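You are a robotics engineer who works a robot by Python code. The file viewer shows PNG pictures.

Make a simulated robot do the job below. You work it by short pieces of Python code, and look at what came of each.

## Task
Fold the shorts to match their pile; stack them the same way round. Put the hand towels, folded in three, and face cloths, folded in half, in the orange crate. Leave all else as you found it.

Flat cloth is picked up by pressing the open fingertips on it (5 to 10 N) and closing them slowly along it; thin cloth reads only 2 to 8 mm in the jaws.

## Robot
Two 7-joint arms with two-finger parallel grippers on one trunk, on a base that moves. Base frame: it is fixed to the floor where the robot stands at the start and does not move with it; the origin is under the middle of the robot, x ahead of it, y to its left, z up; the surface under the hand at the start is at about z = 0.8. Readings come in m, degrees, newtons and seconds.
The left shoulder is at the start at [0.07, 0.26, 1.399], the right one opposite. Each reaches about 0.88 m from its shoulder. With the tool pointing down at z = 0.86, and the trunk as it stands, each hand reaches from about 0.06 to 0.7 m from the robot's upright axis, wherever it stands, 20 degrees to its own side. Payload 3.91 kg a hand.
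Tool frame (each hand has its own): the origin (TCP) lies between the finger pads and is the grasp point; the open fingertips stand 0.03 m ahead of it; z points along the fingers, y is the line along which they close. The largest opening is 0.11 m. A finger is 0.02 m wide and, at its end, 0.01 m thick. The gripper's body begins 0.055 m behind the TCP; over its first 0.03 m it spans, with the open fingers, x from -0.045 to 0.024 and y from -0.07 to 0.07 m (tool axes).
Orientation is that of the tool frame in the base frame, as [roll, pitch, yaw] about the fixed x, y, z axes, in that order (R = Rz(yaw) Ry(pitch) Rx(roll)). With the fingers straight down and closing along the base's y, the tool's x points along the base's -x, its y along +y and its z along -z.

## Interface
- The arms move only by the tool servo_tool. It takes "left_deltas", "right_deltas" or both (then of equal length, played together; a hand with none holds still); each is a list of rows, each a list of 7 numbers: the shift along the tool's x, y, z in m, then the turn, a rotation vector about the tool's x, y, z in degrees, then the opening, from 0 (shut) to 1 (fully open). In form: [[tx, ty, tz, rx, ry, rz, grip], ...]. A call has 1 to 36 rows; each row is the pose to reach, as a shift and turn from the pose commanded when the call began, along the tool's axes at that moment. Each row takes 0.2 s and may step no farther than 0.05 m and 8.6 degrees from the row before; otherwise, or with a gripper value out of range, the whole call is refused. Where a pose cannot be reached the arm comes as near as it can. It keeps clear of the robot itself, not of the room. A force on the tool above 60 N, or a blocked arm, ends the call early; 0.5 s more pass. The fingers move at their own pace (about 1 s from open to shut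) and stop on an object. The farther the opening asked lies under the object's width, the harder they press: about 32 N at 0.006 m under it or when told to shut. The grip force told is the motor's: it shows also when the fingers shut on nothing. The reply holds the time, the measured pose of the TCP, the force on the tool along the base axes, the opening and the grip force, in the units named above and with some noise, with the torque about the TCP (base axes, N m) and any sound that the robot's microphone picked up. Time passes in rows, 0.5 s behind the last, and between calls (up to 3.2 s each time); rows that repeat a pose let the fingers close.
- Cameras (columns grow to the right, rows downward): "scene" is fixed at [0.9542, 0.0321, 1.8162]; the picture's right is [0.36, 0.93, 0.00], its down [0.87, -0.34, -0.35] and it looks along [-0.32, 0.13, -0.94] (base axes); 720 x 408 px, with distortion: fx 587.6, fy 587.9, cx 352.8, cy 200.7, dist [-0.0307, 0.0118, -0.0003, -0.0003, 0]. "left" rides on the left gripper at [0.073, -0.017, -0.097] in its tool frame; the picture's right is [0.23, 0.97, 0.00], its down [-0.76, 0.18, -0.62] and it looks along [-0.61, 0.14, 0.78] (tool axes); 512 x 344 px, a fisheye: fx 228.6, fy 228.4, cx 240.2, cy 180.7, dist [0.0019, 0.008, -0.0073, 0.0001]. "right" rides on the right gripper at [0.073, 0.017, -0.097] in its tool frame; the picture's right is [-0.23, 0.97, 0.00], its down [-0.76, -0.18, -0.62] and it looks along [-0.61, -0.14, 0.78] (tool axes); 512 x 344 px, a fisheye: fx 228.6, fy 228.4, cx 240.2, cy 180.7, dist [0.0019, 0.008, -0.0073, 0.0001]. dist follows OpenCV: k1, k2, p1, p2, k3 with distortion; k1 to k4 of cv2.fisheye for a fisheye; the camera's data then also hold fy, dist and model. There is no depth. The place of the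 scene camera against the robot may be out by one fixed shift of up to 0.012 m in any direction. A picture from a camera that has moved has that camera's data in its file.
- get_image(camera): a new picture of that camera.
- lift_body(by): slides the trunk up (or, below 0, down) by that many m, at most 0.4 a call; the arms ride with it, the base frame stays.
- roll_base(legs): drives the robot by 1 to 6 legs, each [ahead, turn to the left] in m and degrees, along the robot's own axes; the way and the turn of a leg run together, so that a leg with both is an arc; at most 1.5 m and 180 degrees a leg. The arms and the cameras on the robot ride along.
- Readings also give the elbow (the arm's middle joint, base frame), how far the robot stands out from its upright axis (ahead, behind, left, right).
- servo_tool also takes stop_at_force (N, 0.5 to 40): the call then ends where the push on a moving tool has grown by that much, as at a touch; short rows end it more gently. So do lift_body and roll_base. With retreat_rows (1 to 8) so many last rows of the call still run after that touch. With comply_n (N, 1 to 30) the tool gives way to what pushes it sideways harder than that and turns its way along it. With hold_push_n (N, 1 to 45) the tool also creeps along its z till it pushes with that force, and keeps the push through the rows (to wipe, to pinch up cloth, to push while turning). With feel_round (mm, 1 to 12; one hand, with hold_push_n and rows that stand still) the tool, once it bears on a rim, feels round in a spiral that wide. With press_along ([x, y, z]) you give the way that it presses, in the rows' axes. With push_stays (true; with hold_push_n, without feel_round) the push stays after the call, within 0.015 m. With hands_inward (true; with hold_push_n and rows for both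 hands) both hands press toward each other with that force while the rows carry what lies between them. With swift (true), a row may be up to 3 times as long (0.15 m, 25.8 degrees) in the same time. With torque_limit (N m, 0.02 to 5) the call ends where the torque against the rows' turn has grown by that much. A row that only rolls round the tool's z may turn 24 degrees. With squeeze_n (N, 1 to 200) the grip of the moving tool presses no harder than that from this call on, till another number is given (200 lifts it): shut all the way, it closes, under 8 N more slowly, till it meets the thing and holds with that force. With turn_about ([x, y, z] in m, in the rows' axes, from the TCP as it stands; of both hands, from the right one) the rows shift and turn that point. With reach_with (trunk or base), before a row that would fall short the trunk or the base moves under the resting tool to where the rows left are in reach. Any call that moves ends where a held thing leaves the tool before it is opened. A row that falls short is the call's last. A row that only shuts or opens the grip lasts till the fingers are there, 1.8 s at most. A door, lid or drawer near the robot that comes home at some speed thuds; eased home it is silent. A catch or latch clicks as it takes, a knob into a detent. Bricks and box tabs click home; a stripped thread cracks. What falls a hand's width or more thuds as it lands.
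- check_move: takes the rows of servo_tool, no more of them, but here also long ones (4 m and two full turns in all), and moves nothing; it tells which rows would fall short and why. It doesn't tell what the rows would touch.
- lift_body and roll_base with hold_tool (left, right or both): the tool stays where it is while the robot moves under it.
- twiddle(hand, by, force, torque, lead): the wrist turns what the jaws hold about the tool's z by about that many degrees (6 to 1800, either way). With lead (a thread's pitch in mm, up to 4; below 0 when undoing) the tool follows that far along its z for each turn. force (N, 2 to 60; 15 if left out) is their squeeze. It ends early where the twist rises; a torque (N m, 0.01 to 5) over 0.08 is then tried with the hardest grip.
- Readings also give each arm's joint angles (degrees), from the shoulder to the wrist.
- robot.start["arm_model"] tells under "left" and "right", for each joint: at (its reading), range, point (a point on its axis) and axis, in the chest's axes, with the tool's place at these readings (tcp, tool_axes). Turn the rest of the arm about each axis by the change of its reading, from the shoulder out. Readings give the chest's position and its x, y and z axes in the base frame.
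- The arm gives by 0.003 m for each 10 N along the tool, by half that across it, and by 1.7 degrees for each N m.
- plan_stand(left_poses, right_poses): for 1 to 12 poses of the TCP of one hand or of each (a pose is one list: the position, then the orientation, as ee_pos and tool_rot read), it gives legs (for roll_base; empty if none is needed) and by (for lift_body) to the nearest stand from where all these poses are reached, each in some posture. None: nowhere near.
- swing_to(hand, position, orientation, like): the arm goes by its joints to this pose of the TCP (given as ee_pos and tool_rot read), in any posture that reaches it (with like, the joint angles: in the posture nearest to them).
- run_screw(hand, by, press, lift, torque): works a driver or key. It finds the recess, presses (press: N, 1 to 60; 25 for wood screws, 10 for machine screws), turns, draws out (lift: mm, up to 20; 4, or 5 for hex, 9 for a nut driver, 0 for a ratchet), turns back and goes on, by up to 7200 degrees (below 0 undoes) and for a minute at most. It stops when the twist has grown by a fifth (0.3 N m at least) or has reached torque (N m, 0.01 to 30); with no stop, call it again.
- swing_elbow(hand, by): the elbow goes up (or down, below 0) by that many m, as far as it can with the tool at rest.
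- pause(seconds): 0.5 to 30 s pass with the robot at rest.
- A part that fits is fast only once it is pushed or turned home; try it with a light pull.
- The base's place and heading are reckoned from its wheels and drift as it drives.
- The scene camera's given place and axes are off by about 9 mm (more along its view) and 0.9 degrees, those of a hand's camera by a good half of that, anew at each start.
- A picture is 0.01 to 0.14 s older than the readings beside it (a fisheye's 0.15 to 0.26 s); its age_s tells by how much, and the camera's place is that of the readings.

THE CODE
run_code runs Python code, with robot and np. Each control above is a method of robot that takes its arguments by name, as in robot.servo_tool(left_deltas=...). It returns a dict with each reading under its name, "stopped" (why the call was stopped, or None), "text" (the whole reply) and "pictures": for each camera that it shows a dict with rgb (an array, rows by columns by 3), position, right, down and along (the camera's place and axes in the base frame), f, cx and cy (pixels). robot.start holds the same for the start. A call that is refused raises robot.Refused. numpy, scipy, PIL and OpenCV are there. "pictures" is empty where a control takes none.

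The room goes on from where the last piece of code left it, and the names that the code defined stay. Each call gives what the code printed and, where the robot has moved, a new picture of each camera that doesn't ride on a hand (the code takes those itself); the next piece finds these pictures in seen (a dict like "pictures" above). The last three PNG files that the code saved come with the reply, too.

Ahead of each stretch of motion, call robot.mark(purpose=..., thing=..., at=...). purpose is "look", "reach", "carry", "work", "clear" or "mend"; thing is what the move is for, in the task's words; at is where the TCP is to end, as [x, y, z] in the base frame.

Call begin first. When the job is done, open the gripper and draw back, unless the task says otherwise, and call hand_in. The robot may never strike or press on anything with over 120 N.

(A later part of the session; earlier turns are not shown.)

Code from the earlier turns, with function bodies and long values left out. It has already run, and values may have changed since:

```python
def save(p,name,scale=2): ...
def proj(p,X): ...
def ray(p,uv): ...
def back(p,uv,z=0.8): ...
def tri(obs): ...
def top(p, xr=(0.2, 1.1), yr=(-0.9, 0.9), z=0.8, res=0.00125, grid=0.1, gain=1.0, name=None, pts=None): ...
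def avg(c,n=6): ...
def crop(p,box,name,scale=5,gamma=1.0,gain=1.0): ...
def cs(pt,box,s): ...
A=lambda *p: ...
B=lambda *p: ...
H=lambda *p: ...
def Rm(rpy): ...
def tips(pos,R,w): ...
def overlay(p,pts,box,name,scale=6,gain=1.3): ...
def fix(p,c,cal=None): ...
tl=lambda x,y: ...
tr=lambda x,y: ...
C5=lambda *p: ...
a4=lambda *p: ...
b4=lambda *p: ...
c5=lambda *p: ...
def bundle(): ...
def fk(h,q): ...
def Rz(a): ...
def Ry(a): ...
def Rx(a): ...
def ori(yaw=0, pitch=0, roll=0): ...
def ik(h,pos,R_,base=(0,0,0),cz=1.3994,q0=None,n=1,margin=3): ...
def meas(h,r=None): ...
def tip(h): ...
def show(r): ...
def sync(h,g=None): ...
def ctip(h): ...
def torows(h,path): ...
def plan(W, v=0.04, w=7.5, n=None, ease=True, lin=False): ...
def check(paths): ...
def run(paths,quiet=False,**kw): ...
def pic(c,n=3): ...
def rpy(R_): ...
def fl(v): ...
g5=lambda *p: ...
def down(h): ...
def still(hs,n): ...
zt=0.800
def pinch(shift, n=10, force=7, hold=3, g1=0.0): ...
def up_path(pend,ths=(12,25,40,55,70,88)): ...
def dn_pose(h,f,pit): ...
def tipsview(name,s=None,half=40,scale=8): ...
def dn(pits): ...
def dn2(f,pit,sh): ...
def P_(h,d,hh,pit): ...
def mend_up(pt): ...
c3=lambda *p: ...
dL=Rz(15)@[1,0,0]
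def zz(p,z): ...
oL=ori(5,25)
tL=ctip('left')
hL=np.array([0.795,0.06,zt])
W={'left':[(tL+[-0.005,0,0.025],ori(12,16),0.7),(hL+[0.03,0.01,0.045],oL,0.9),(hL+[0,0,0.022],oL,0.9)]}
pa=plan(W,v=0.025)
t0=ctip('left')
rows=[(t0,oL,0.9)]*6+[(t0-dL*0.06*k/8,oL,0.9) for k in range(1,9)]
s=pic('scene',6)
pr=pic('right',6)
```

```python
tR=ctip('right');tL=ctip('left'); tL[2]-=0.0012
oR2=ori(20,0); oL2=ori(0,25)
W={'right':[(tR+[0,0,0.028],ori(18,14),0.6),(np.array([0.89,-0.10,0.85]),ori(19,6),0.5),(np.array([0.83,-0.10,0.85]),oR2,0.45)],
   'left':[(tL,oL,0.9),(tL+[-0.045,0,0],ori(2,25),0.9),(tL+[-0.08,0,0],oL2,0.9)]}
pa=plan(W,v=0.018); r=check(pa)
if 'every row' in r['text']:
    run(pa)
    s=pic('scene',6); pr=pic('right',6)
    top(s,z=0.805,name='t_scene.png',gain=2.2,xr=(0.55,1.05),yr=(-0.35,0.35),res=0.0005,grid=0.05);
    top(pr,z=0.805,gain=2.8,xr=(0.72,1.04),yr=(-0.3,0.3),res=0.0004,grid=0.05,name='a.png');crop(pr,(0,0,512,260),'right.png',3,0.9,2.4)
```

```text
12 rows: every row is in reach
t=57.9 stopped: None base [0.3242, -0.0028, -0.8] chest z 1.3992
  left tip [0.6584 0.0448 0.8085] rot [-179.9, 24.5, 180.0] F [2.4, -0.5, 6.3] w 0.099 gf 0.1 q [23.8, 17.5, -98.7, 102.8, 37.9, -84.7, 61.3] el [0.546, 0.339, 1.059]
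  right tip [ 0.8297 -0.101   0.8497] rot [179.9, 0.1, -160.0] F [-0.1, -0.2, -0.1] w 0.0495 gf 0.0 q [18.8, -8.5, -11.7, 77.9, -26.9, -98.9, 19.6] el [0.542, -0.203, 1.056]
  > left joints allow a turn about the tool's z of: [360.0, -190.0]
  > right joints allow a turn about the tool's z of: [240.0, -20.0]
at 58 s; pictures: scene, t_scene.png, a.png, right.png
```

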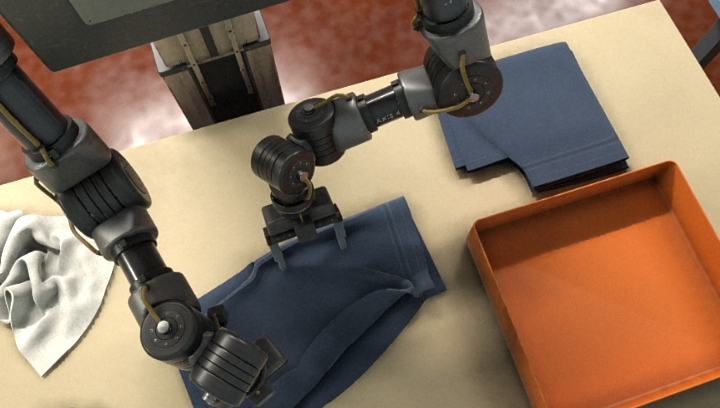

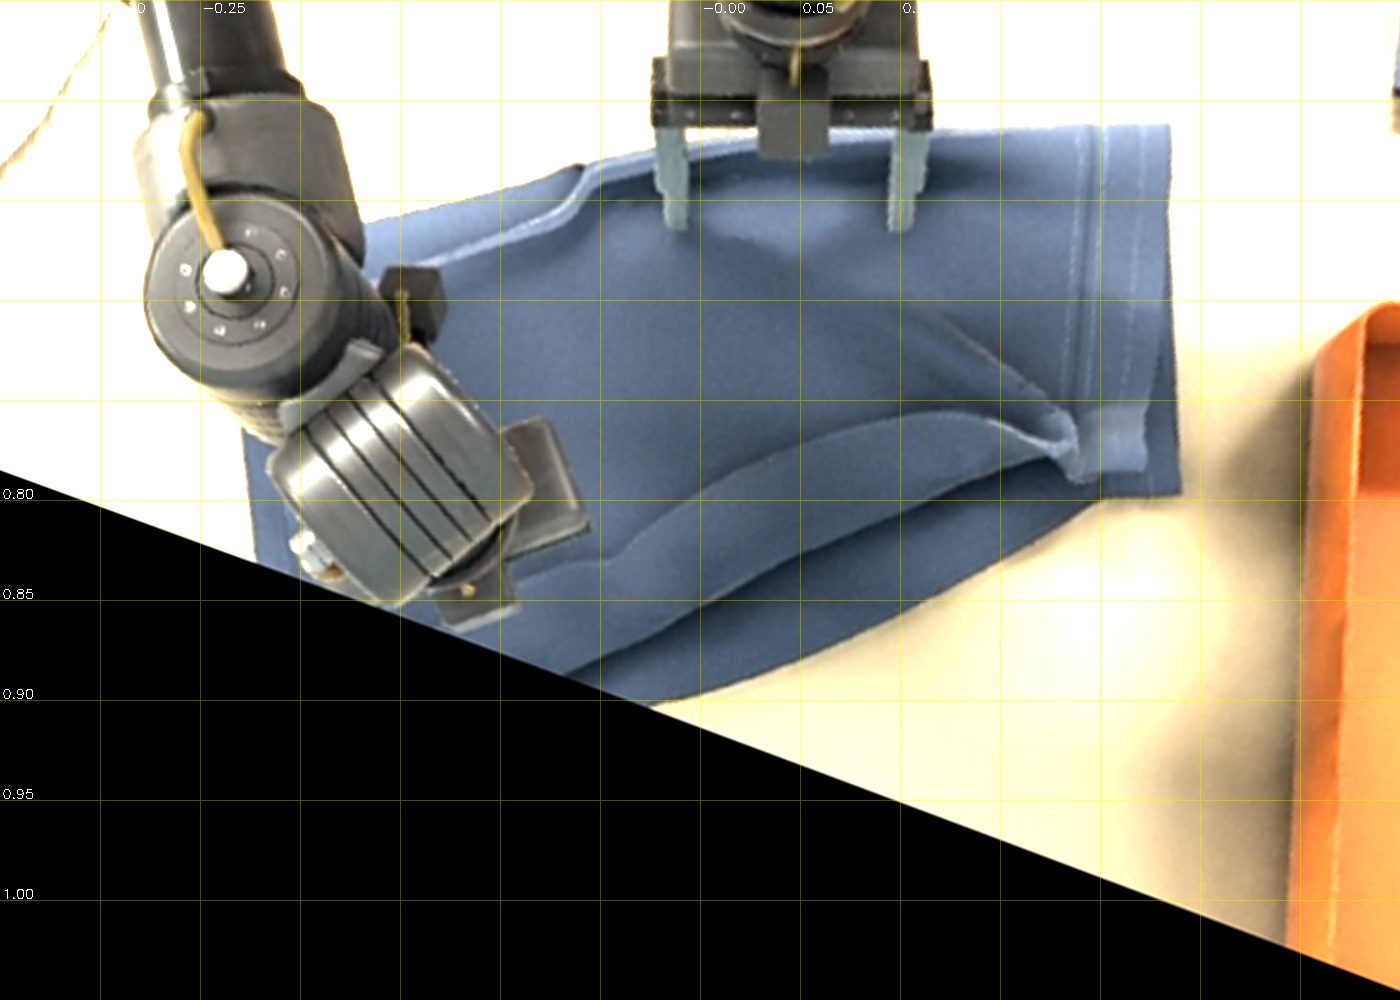

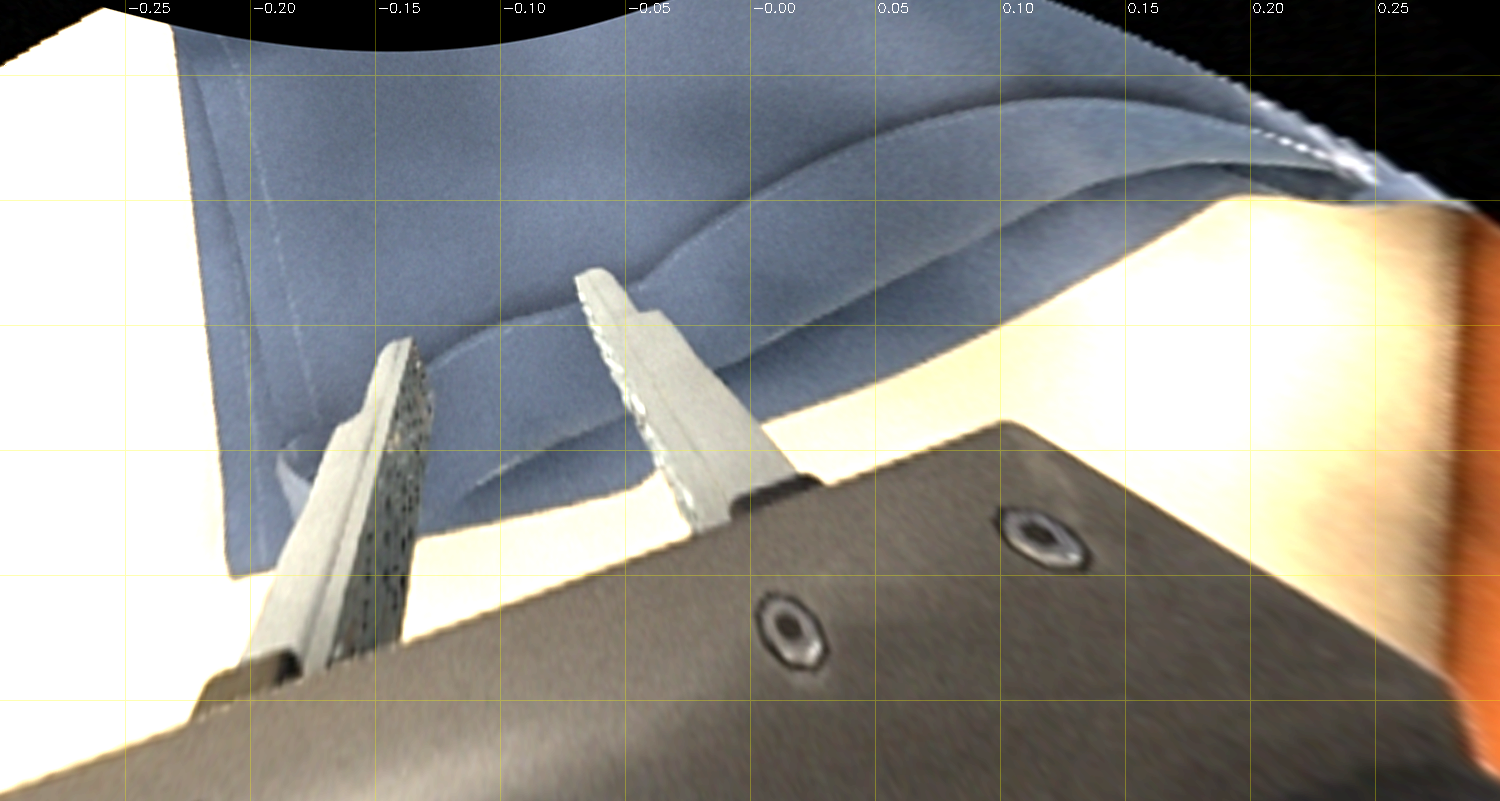

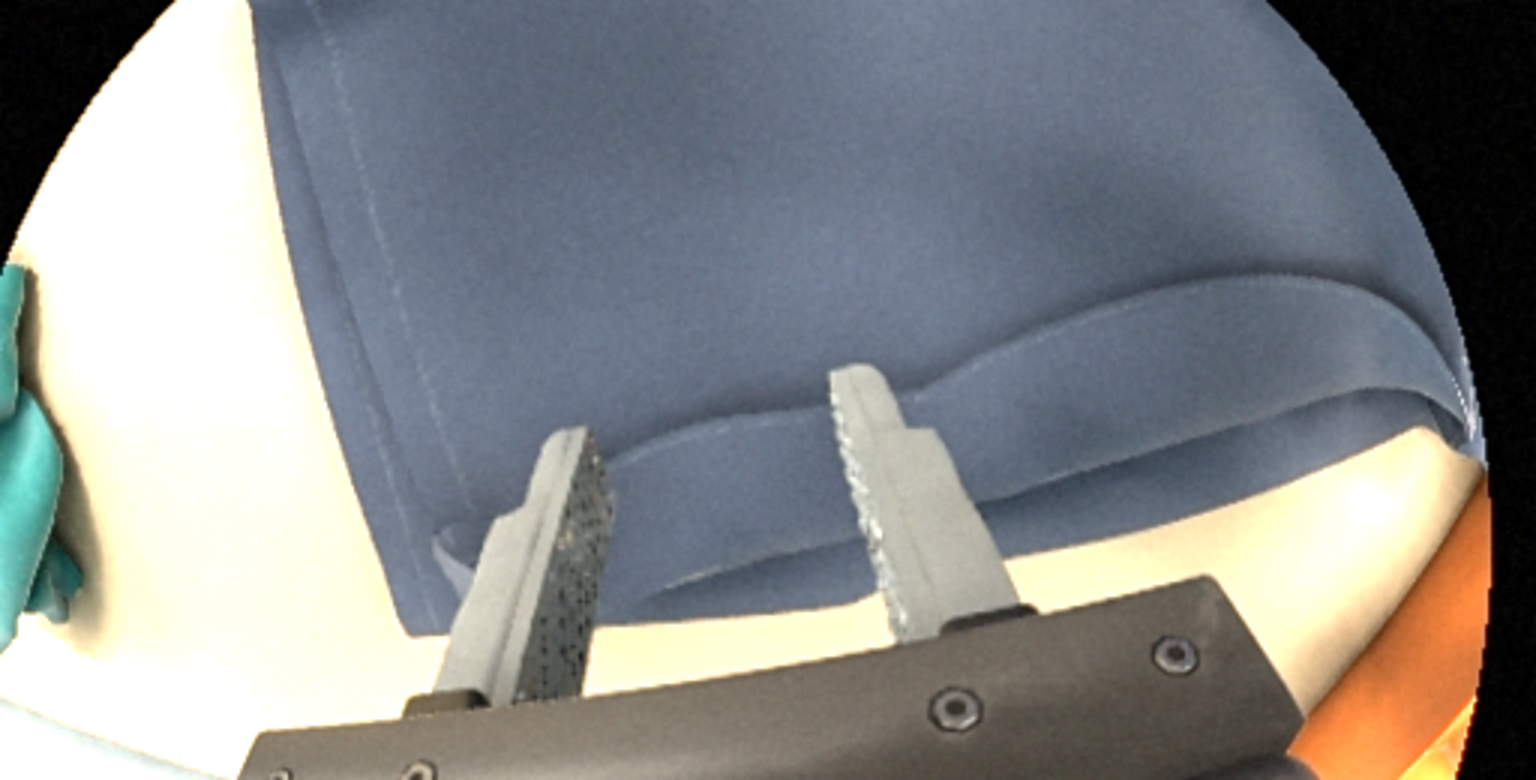

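```python
oR=ori(24,0); g=0.04/0.11; dR=Rz(24)@[1,0,0]
s0=np.array([0.802,-0.04,0.8075])
pa=plan({'right':[(s0+[0.005,-0.015,0.025],oR,g),(s0,oR,g)]},v=0.018); r=check(pa)
if 'every row' in r['text']:
    run(pa)
    dz=0.8060-tip('right')[2]; print('dz',dz)
    t0=ctip('right')+[0,0,dz]
    pa={'right':[(t0+dR*0.065*k/9,oR,g) for k in range(0,10)]}; check(pa); run(pa)
    crop(pic('right'),(0,0,512,260),'right.png',3,0.9,2.4);top(pic('scene'),z=0.805,name='t_scene.png',gain=2.2,xr=(0.55,1.05),yr=(-0.35,0.35),res=0.0005,grid=0.05);
```

```text
7 rows: right hand would fall short: row 4, 5, 6, 7 (row 4: the arm would meet the robot's body; short by 0.015 m and 1.0 degrees; another posture of the arm reaches the last pose; with reach_with the robot looks for a place from which the rows are in reach)
at 58 s; pictures: scene
```

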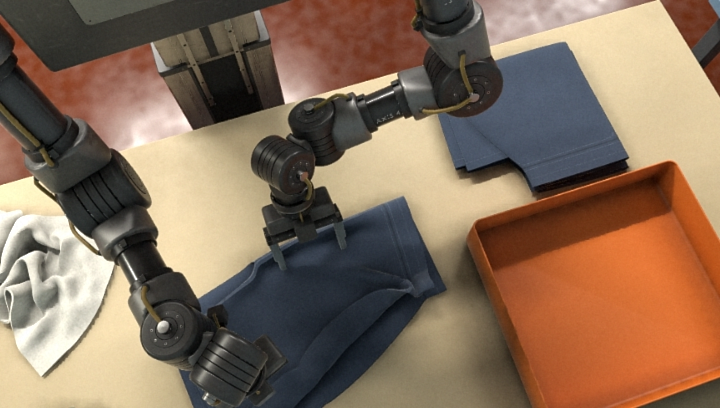

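```python
for yaw,pit,s0 in((10,0,[0.802,-0.04]),(0,0,[0.802,-0.04]),(24,4,[0.802,-0.04]),(20,0,[0.815,-0.07]),(10,0,[0.815,-0.07]),(-60,0,[0.802,-0.04])):
    o=ori(yaw,pit); s0=np.array(s0+[0.8075]); print(yaw,pit,s0,end=' ')
    check(plan({'right':[(s0+[0.005,-0.015,0.025],o,g),(s0,o,g),(s0+dR*0.1,o,g)]},v=0.018))
```

```text
10 0 [ 0.802  -0.04    0.8075] 13 rows: right hand would fall short: row 4, 5, 6, 7, 8, 9, 10, 11, 12, 13 (row 4: the arm would meet the robot's body; short by 0.014 m and 3.0 degrees; another posture of the arm reaches the last pose; with reach_with the robot looks for a place from which the rows are in reach)
0 0 [ 0.802  -0.04    0.8075] 13 rows: right hand would fall short: row 4, 5, 6, 7, 8, 9, 10, 11, 12, 13 (row 4: the arm would meet the robot's body; short by 0.015 m and 6.0 degrees; the last pose is in reach with the trunk moved by -0.1 m; with reach_with the robot looks for a place from which the rows are in reach)
24 4 [ 0.802  -0.04    0.8075] 13 rows: right hand would fall short: row 8 (row 8: the arm would meet the robot's body; short by 0.011 m and 0.0 degrees; another posture of the arm reaches the last pose; with reach_with the robot looks for a place from which the rows are in reach)
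20 0 [ 0.815  -0.07    0.8075] 11 rows: every row is in reach
10 0 [ 0.815  -0.07    0.8075] 11 rows: every row is in reach
-60 0 [ 0.802  -0.04    0.8075] 20 rows: right hand would fall short: row 10, 11, 12, 13, 14, 15, 16, 17, 18, 19, 20 (row 10: the arm would meet the robot's body; short by 0.003 m and 3.0 degrees; another posture of the arm reaches the last pose; with reach_with the robot looks for a place from which the rows are in reach)
at 58 s; pictures: scene
```

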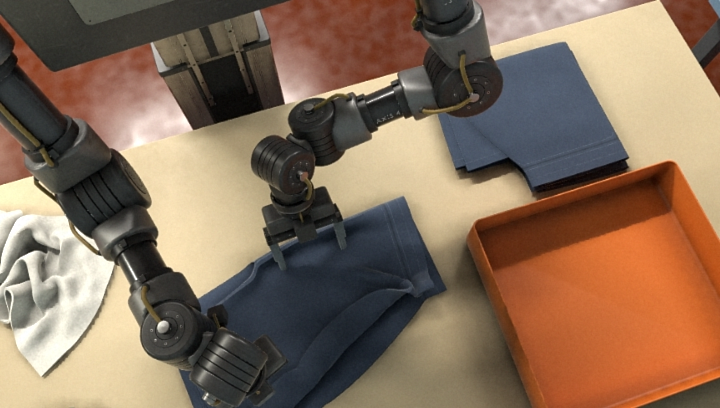

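```python
oR=ori(20,0); dR=Rz(20)@[1,0,0]
s0=np.array([0.815,-0.072,0.8075])
run(plan({'right':[(s0+[0.004,-0.008,0.022],oR,g),(s0,oR,g)]},v=0.018))
dz=0.8060-tip('right')[2]; print('dz',dz)
t0=ctip('right')+[0,0,dz]
pa={'right':[(t0+dR*0.06*k/8,oR,g) for k in range(0,9)]}; run(pa)
crop(pic('right'),(0,0,512,260),'right.png',3,0.9,2.4);top(pic('scene'),z=0.805,name='t_scene.png',gain=2.2,xr=(0.55,1.05),yr=(-0.35,0.35),res=0.0005,grid=0.05);
```

```text
t=60.1 stopped: None base [0.3242, -0.0028, -0.8] chest z 1.3993
  left tip [0.6581 0.0449 0.8085] rot [-179.9, 24.5, 180.0] F [2.2, -0.5, 6.4] w 0.099 gf 0.1 q [23.8, 17.5, -98.7, 102.8, 37.8, -84.7, 61.2] el [0.546, 0.339, 1.059]
  right tip [ 0.8146 -0.0724  0.8067] rot [179.9, 0.0, -160.0] F [-0.7, -0.2, 0.6] w 0.0402 gf 0.1 q [18.7, -7.3, -19.7, 70.6, -23.9, -90.6, 24.1] el [0.541, -0.207, 1.054]
  > right joints allow a turn about the tool's z of: [50.0, -320.0]
dz -0.0007000456926012921
t=62.3 stopped: None base [0.3242, -0.0028, -0.8] chest z 1.3993
  left tip [0.6581 0.0449 0.8085] rot [-179.9, 24.5, 180.0] F [2.3, -0.5, 6.1] w 0.099 gf 0.0 q [23.8, 17.5, -98.7, 102.8, 37.9, -84.7, 61.3] el [0.546, 0.339, 1.059]
  right tip [ 0.8708 -0.0518  0.8065] rot [179.9, -0.1, -160.0] F [-1.5, -0.5, 0.8] w 0.0402 gf 0.1 q [30.0, -10.1, -21.2, 52.1, -20.3, -83.1, 22.7] el [0.604, -0.189, 1.093]
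  > right joints allow a turn about the tool's z of: [30.0, -320.0]
at 62 s; pictures: scene, right.png, t_scene.png
```

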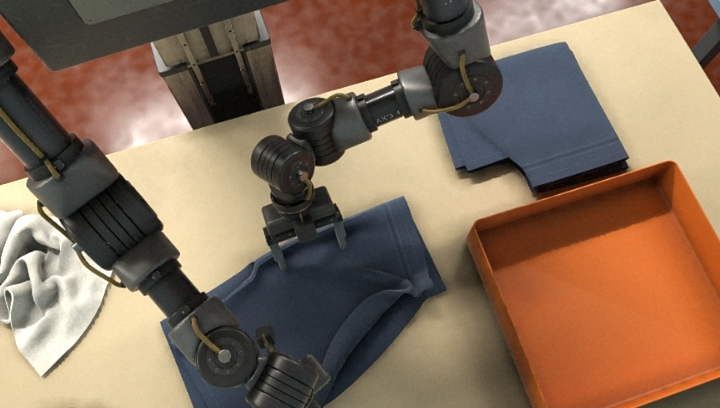

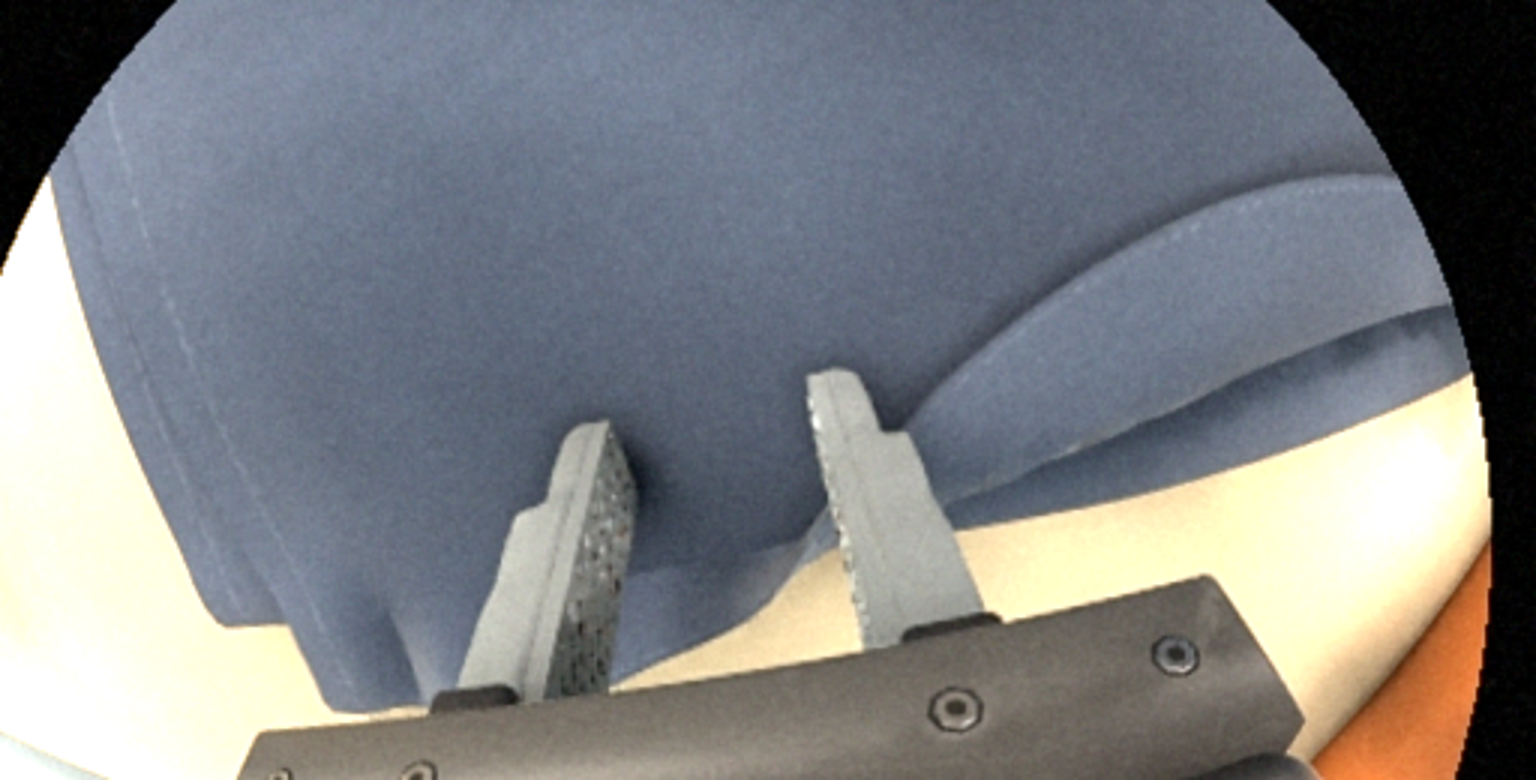

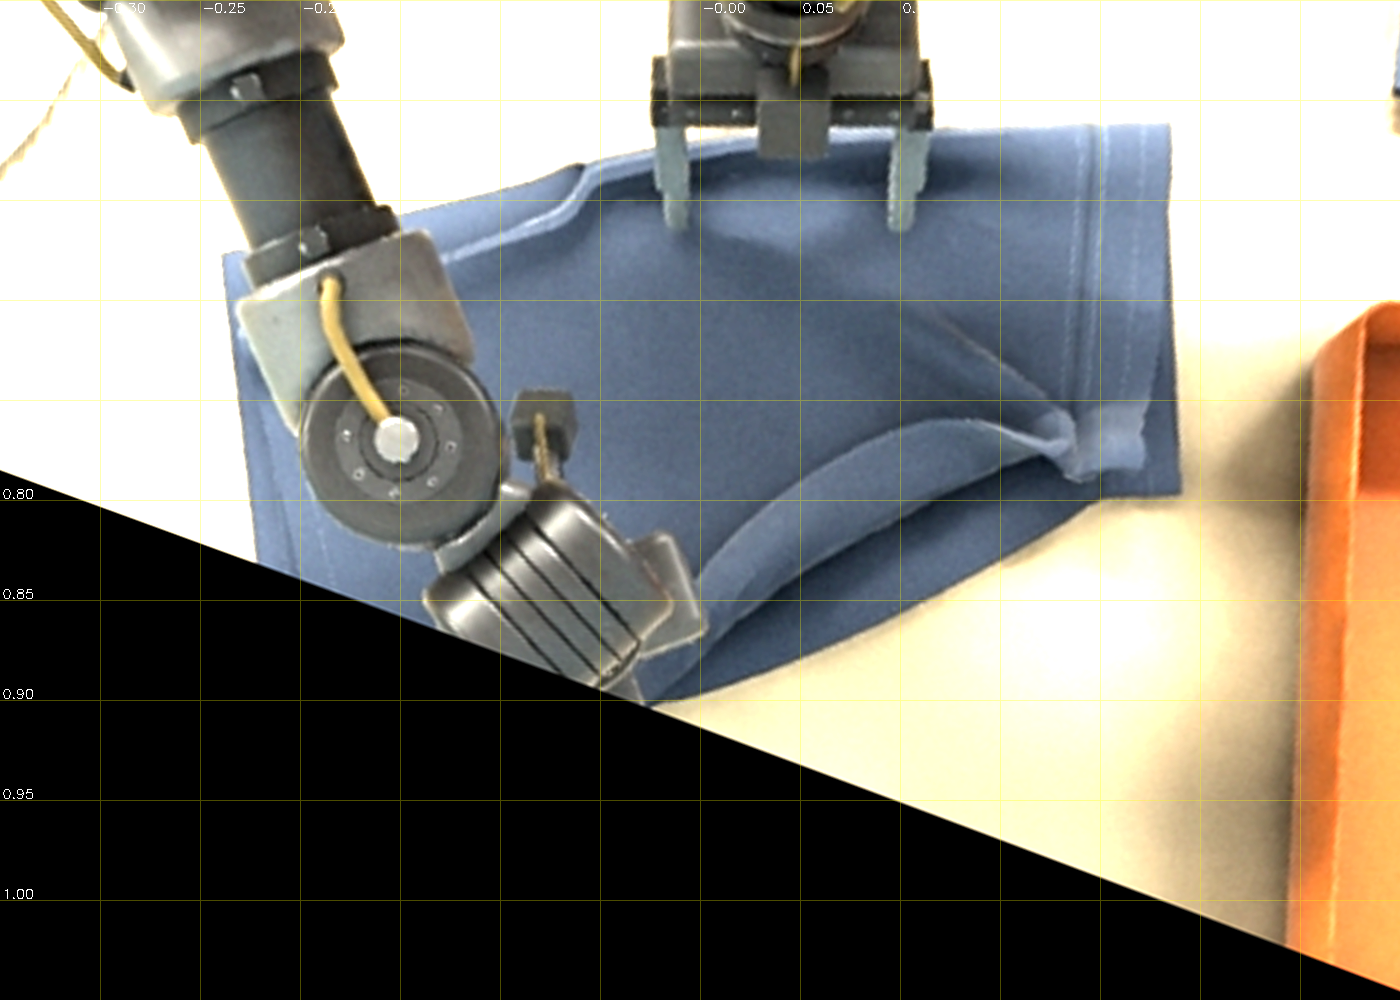

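```python
for end,yaw in (([0.835,0.085],25),([0.84,0.06],25),([0.85,0.04],25),([0.835,0.085],45),([0.825,0.1],60)):
    print(end,yaw,end=' ')
    check(plan({'right':[([0.872,-0.02,0.809],ori(22,0),g),(end+[0.809],ori(yaw,6),g)]},v=0.015))
```

```text
[0.835, 0.085] 25 12 rows: right hand would fall short: row 11, 12 (row 11: the arm would meet the robot's body; short by 0.011 m and 1.0 degrees; the last pose is in reach with the trunk moved by -0.05 m; with reach_with the robot looks for a place from which the rows are in reach)
[0.84, 0.06] 25 10 rows: every row is in reach
[0.85, 0.04] 25 9 rows: every row is in reach
[0.835, 0.085] 45 12 rows: every row is in reach
[0.825, 0.1] 60 13 rows: right hand would fall short: row 11, 12, 13 (row 11: the arm would meet the robot's body; short by 0.015 m and 4.0 degrees; the last pose is in reach with the trunk moved by -0.05 m; with reach_with the robot looks for a place from which the rows are in reach)
at 62 s; pictures: scene
```

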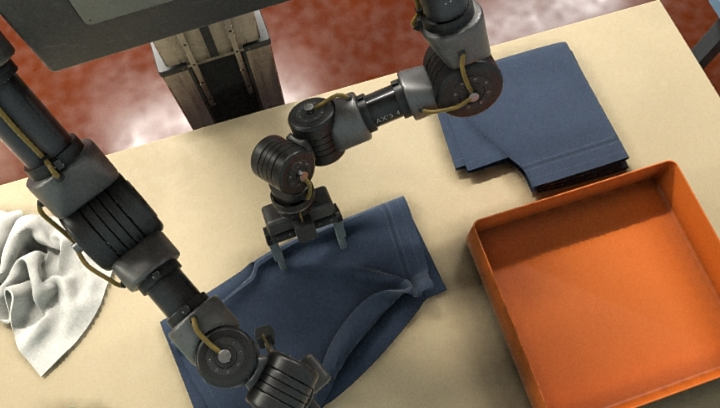

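```python
pa=plan({'right':[([0.863,-0.018,0.808],ori(27,1),g),([0.846,0.03,0.8085],ori(36,3),g),([0.835,0.075,0.809],ori(45,5),0.5),([0.837,0.087,0.8095],ori(45,6),0.75)]},v=0.012)
r=check(pa)
if 'every row' in r['text']:
    run(pa)
    crop(pic('right'),(0,0,512,260),'right.png',3,0.9,2.4);top(pic('scene'),z=0.805,name='t_scene.png',gain=2.2,xr=(0.55,1.05),yr=(-0.35,0.35),res=0.0005,grid=0.05);crop(pic('left'),(0,0,512,260),'left.png',3,0.9,2.4)
```

```text
14 rows: right hand would fall short: row 14 (row 14: the arm would meet the robot's body; short by 0.003 m and 0.0 degrees; the last pose is in reach with the trunk moved by -0.05 m; with reach_with the robot looks for a place from which the rows are in reach)
at 62 s; pictures: scene
```

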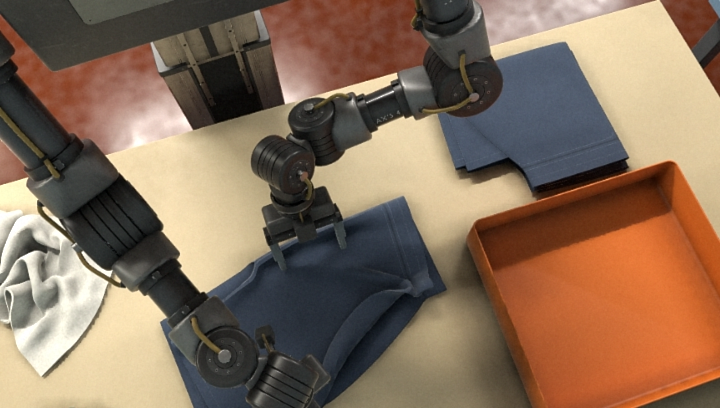

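```python
pa=plan({'right':[([0.863,-0.018,0.808],ori(27,1),g),([0.846,0.03,0.8085],ori(36,3),g),([0.838,0.07,0.809],ori(45,4),0.5),([0.843,0.082,0.8095],ori(45,5),0.8)]},v=0.012)
r=check(pa)
if 'every row' in r['text']:
    run(pa)
    crop(pic('right'),(0,0,512,260),'right.png',3,0.9,2.4);top(pic('scene'),z=0.805,name='t_scene.png',gain=2.2,xr=(0.55,1.05),yr=(-0.35,0.35),res=0.0005,grid=0.05);crop(pic('left'),(0,0,512,260),'left.png',3,0.9,2.4)
```

```text
14 rows: right hand would fall short: row 13, 14 (row 13: the arm would meet the robot's body; short by 0.008 m and 1.0 degrees; the last pose is in reach with the trunk moved by -0.05 m; with reach_with the robot looks for a place from which the rows are in reach)
at 62 s; pictures: scene
```

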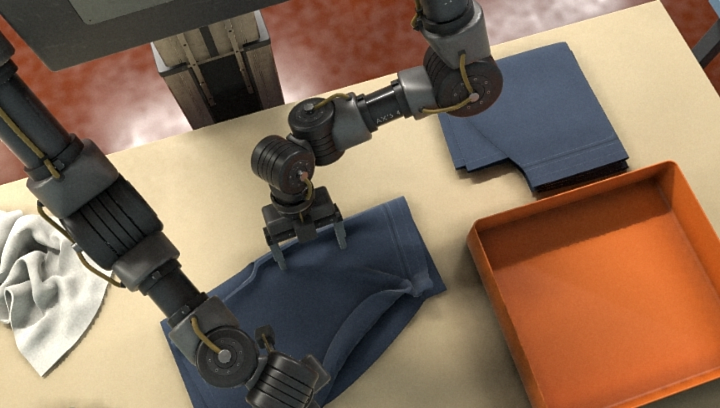

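```python
pa=plan({'right':[([0.863,-0.018,0.808],ori(27,2),g),([0.846,0.03,0.809],ori(36,6),g),([0.835,0.07,0.810],ori(45,10),0.5),([0.836,0.082,0.811],ori(45,12),0.75)]},v=0.012)
r=check(pa)
if 'every row' in r['text']:
    run(pa)
    crop(pic('right'),(0,0,512,260),'right.png',3,0.9,2.4);top(pic('scene'),z=0.805,name='t_scene.png',gain=2.2,xr=(0.55,1.05),yr=(-0.35,0.35),res=0.0005,grid=0.05);crop(pic('left'),(0,0,512,260),'left.png',3,0.9,2.4)
```

```text
14 rows: every row is in reach
t=66.1 stopped: None base [0.3242, -0.0028, -0.8] chest z 1.3995
  left tip [0.658  0.0449 0.8084] rot [-179.9, 24.5, 180.0] F [1.6, -0.3, 7.1] w 0.099 gf 0.0 q [23.7, 17.5, -98.6, 102.8, 37.8, -84.6, 61.2] el [0.545, 0.339, 1.059]
  right tip [0.8359 0.0813 0.8113] rot [179.9, 12.1, -135.0] F [-0.8, -0.3, 0.1] w 0.0823 gf 0.0 q [32.5, -12.2, -43.2, 50.9, -36.9, -65.9, 34.4] el [0.609, -0.166, 1.103]
  > right joints allow a turn about the tool's z of: [0.0, -300.0]
at 66 s; pictures: scene, right.png, t_scene.png, left.png
```

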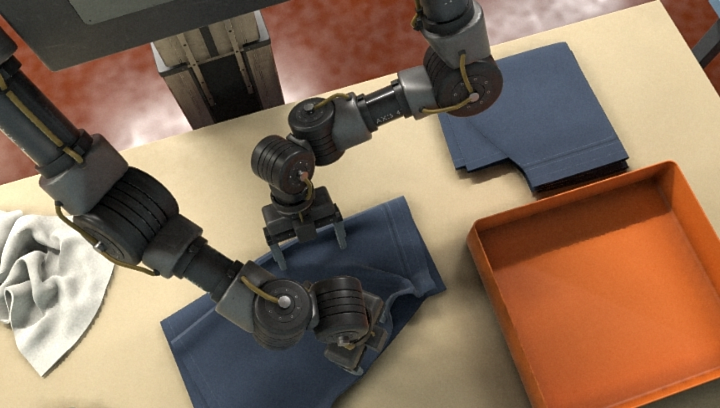

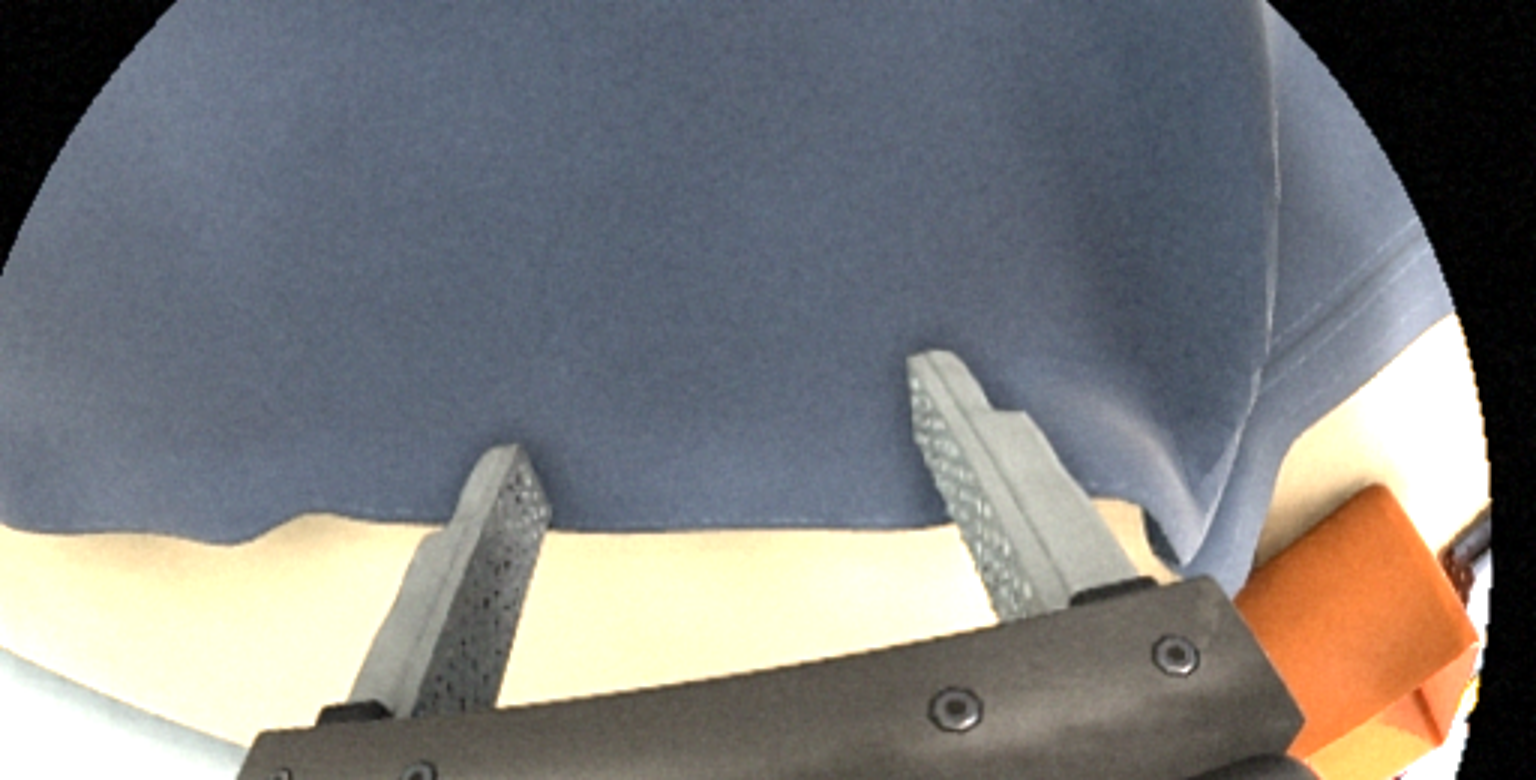

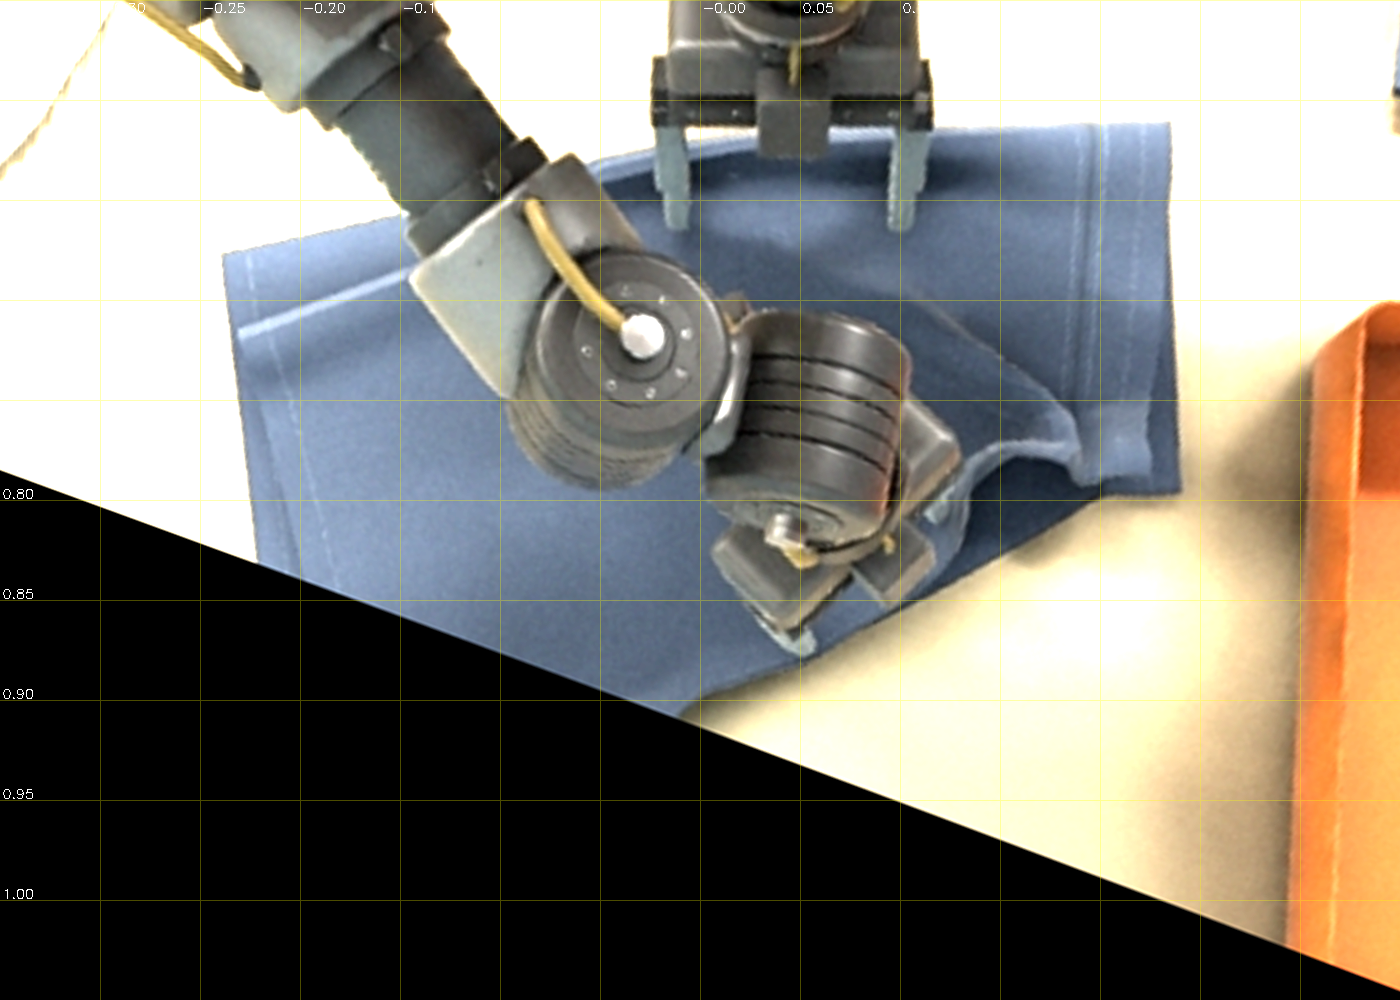

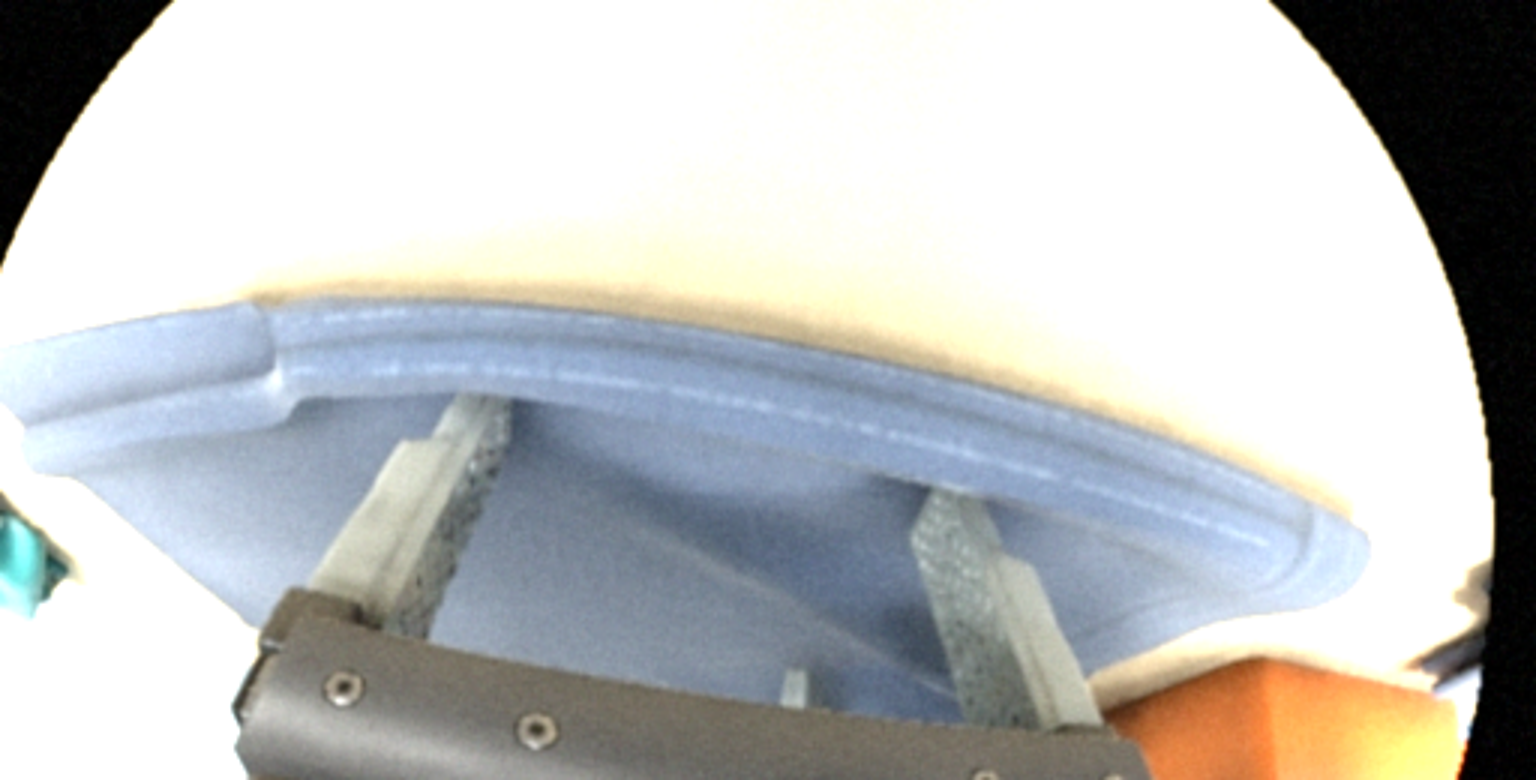

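```python
g=0.065/0.11
def fl_plan(pl_,pr_,yr=185):
    oL=ori(5,pl_); oR=ori(yr,pr_)
    gL=np.array([0.682+0.01*np.cos(np.radians(pl_))*(pl_>3),-0.036,zt]); gR=np.array([0.872-0.01*(pr_>3)*(yr>90),-0.019,zt])
    tL=ctip('left');tR=ctip('right')
    W={'left':[(tL+[0,0,0.03],ori(0,25),0.9),(np.array([0.66,0.04,0.86]),ori(2,23),0.8),(np.array([0.67,0.0,0.86]),ori(4,pl_),0.7),(gL+[0,0,0.045],oL,g),(gL+[0,0,0.03],oL,g)],
       'right':[(tR+[0.01,-0.005,0.035],ori(55,10),0.75),(np.array([0.87,0.02,0.865]),ori(45+(yr-45)*0.45,5),0.7),(np.array([0.875,-0.015,0.86]),ori(45+(yr-45)*0.85,pr_*0.7),g),(gR+[0,0,0.045],oR,g),(gR+[0,0,0.03],oR,g)]}
    return plan(W,v=0.03)
for a in((15,10,185),(20,10,185),(25,0,185),(25,10,5),(30,5,5)): print(a,end=' '); check(fl_plan(*a))
print(back(pic('scene'),[[0,0],[180,0],[360,0],[540,0],[600,0]],0.0).round(2))
```

```text
(15, 10, 185) 22 rows: every row is in reach
(20, 10, 185) 22 rows: every row is in reach
(25, 0, 185) 22 rows: every row is in reach
(25, 10, 5) 12 rows: every row is in reach
(30, 5, 5) 12 rows: every row is in reach
[[-0.96 -0.75 -0.  ]
 [-0.69 -0.1   0.  ]
 [-0.44  0.54  0.  ]
 [-0.2   1.17  0.  ]
 [-0.12  1.38  0.  ]]
at 66 s; pictures: scene
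```

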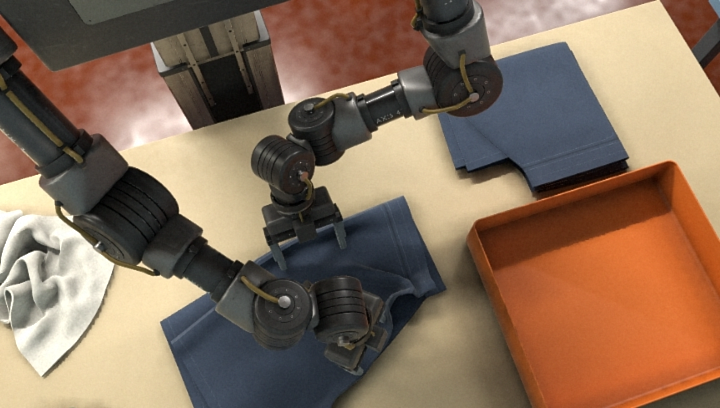

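```python
def carry(M,psi,tau,rel,half):
    F=Rz(psi)@Rx(tau)
    return {'left':(np.array(M)-F[:,0]*half,F@rel['left'],0),'right':(np.array(M)+F[:,0]*half,F@rel['right'],0)}
def sim(seq,q):
    for base,cz,ps in seq:
        o=[]
        for h in('left','right'):
            t_,R_,_=ps[h]; e_,qq=ik(h,t_-R_[:,2]*.03,R_,base,cz,q0=q[h],margin=2); q[h]=qq; o+=[h[0],e_,qq.astype(int)]
        print((ps['left'][0]/2+ps['right'][0]/2).round(2),*o)
for rel in ({'left':ori(0,15),'right':ori(180,10)},):
    b0=(0.324,0,-0.8); b1=(-0.06,0.42,5)
    seq=[(b0,1.4,carry(M,ps,ta,rel,0.095)) for M,ps,ta in(([0.777,-0.027,0.81],5,0),([0.785,-0.027,0.9],0,0),([0.81,-0.027,0.98],-20,8),([0.84,-0.027,1.04],-45,20),([0.87,-0.027,1.09],-70,33),([0.89,-0.02,1.13],-93,45))]
    seq+=[(b1,1.4,carry(M,-93,ta,rel,0.095)) for M,ta in(([0.52,0.5,1.15],45),([0.65,0.5,1.17],45),([0.77,0.5,1.14],50),([0.71,0.5,1.05],50),([0.6,0.5,1.0],55),([0.5,0.5,0.91],60),([0.44,0.5,0.84],65))]
    sim(seq,{'left':[15,10,-50,100,20,-90,45],'right':[30,-5,-20,55,-20,-85,-150]})
```

```text
[ 0.78 -0.03  0.81] l 0.0 [ 14   2 -72  89  23 -89  55] r 0.0 [  44  -18  -16   23  -10  -79 -152]
[ 0.78 -0.03  0.9 ] l 0.0 [  19    4  -71  105   21 -104   52] r 0.0 [  37  -17  -13   53  -10 -102 -150]
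[ 0.81 -0.03  0.98] l 14.4 [  17    2  -55  115    0 -113   34] r 1.6 [  35  -17   -3   72    0 -113 -148]
[ 0.84 -0.03  1.04] l 24.8 [  22    6  -51  120    0 -113    4] r 9.4 [  31  -20    7   92    0 -113 -135]
[ 0.87 -0.03  1.09] l 0.0 [  25    6  -41  124   -1 -110  -30] r 0.0 [  23  -20    3  112    5 -108 -118]
[ 0.89 -0.02  1.13] l 0.0 [ 17 -11 -14 123   3 -96 -87] r 0.0 [ 20   1 -22 125  -6 -99 -62]
[0.52 0.5  1.15] l 0.0 [  24  -21    4  119    9 -102 -115] r 0.0 [  31    3  -35  120  -11 -104  -39]
[0.65 0.5  1.17] l 0.0 [  42  -21   11   91    9  -90 -116] r 0.0 [ 41  -3 -23  96 -13 -91 -48]
[0.77 0.5  1.14] l 0.0 [  56  -18   23   54    0  -63 -116] r 0.0 [ 52  -1 -28  65  -7 -65 -50]
[0.71 0.5  1.05] l 0.0 [  42  -21   25   67   -6  -62 -118] r 0.0 [ 41   3 -37  75   0 -63 -48]
[0.6 0.5 1. ] l 0.0 [  20  -21   22   90  -29  -59 -100] r 0.0 [ 33  14 -62  93  30 -64 -51]
[0.5  0.5  0.91] l 0.0 [   3  -21   25   93  -39  -41 -102] r 0.0 [ 20  12 -75  90  57 -47 -64]
[0.44 0.5  0.84] l 0.0 [  -5  -19   28   84  -42  -22 -109] r 0.0 [ 13   9 -81  77  63 -31 -59]
at 66 s; pictures: none, as the robot has not moved
```

```python
robot.mark(purpose='reach',thing='shorts',at=[0.872,-0.019,0.835])
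run(fl_plan(15,10,185))
crop(pic('right'),(0,0,512,280),'right.png',3,0.9,2.4);top(pic('scene'),z=0.805,name='t_scene.png',gain=2.2,xr=(0.55,1.05),yr=(-0.35,0.35),res=0.0005,grid=0.05);crop(pic('left'),(0,0,512,280),'left.png',3,0.9,2.4)
```

```text
t=71.1 stopped: None base [0.3242, -0.0028, -0.8] chest z 1.3996
  left tip [ 0.6888 -0.0353  0.8276] rot [179.9, 14.1, -175.2] F [0.0, 0.0, 0.4] w 0.064 gf 0.1 q [15.7, 0.7, -74.4, 90.5, 38.6, -92.3, 41.1] el [0.51, 0.23, 1.037]
  right tip [ 0.8613 -0.019   0.8298] rot [-179.8, 10.1, 5.2] F [-0.8, 0.2, 0.1] w 0.0643 gf 0.0 q [53.4, -15.7, -29.2, 10.6, -50.5, -65.6, -111.1] el [0.699, -0.151, 1.207]
  > left joints allow a turn about the tool's z of: [310.0, -170.0]
  > right joints allow a turn about the tool's z of: [180.0, -60.0]
at 71 s; pictures: scene, right.png, t_scene.png, left.png
```

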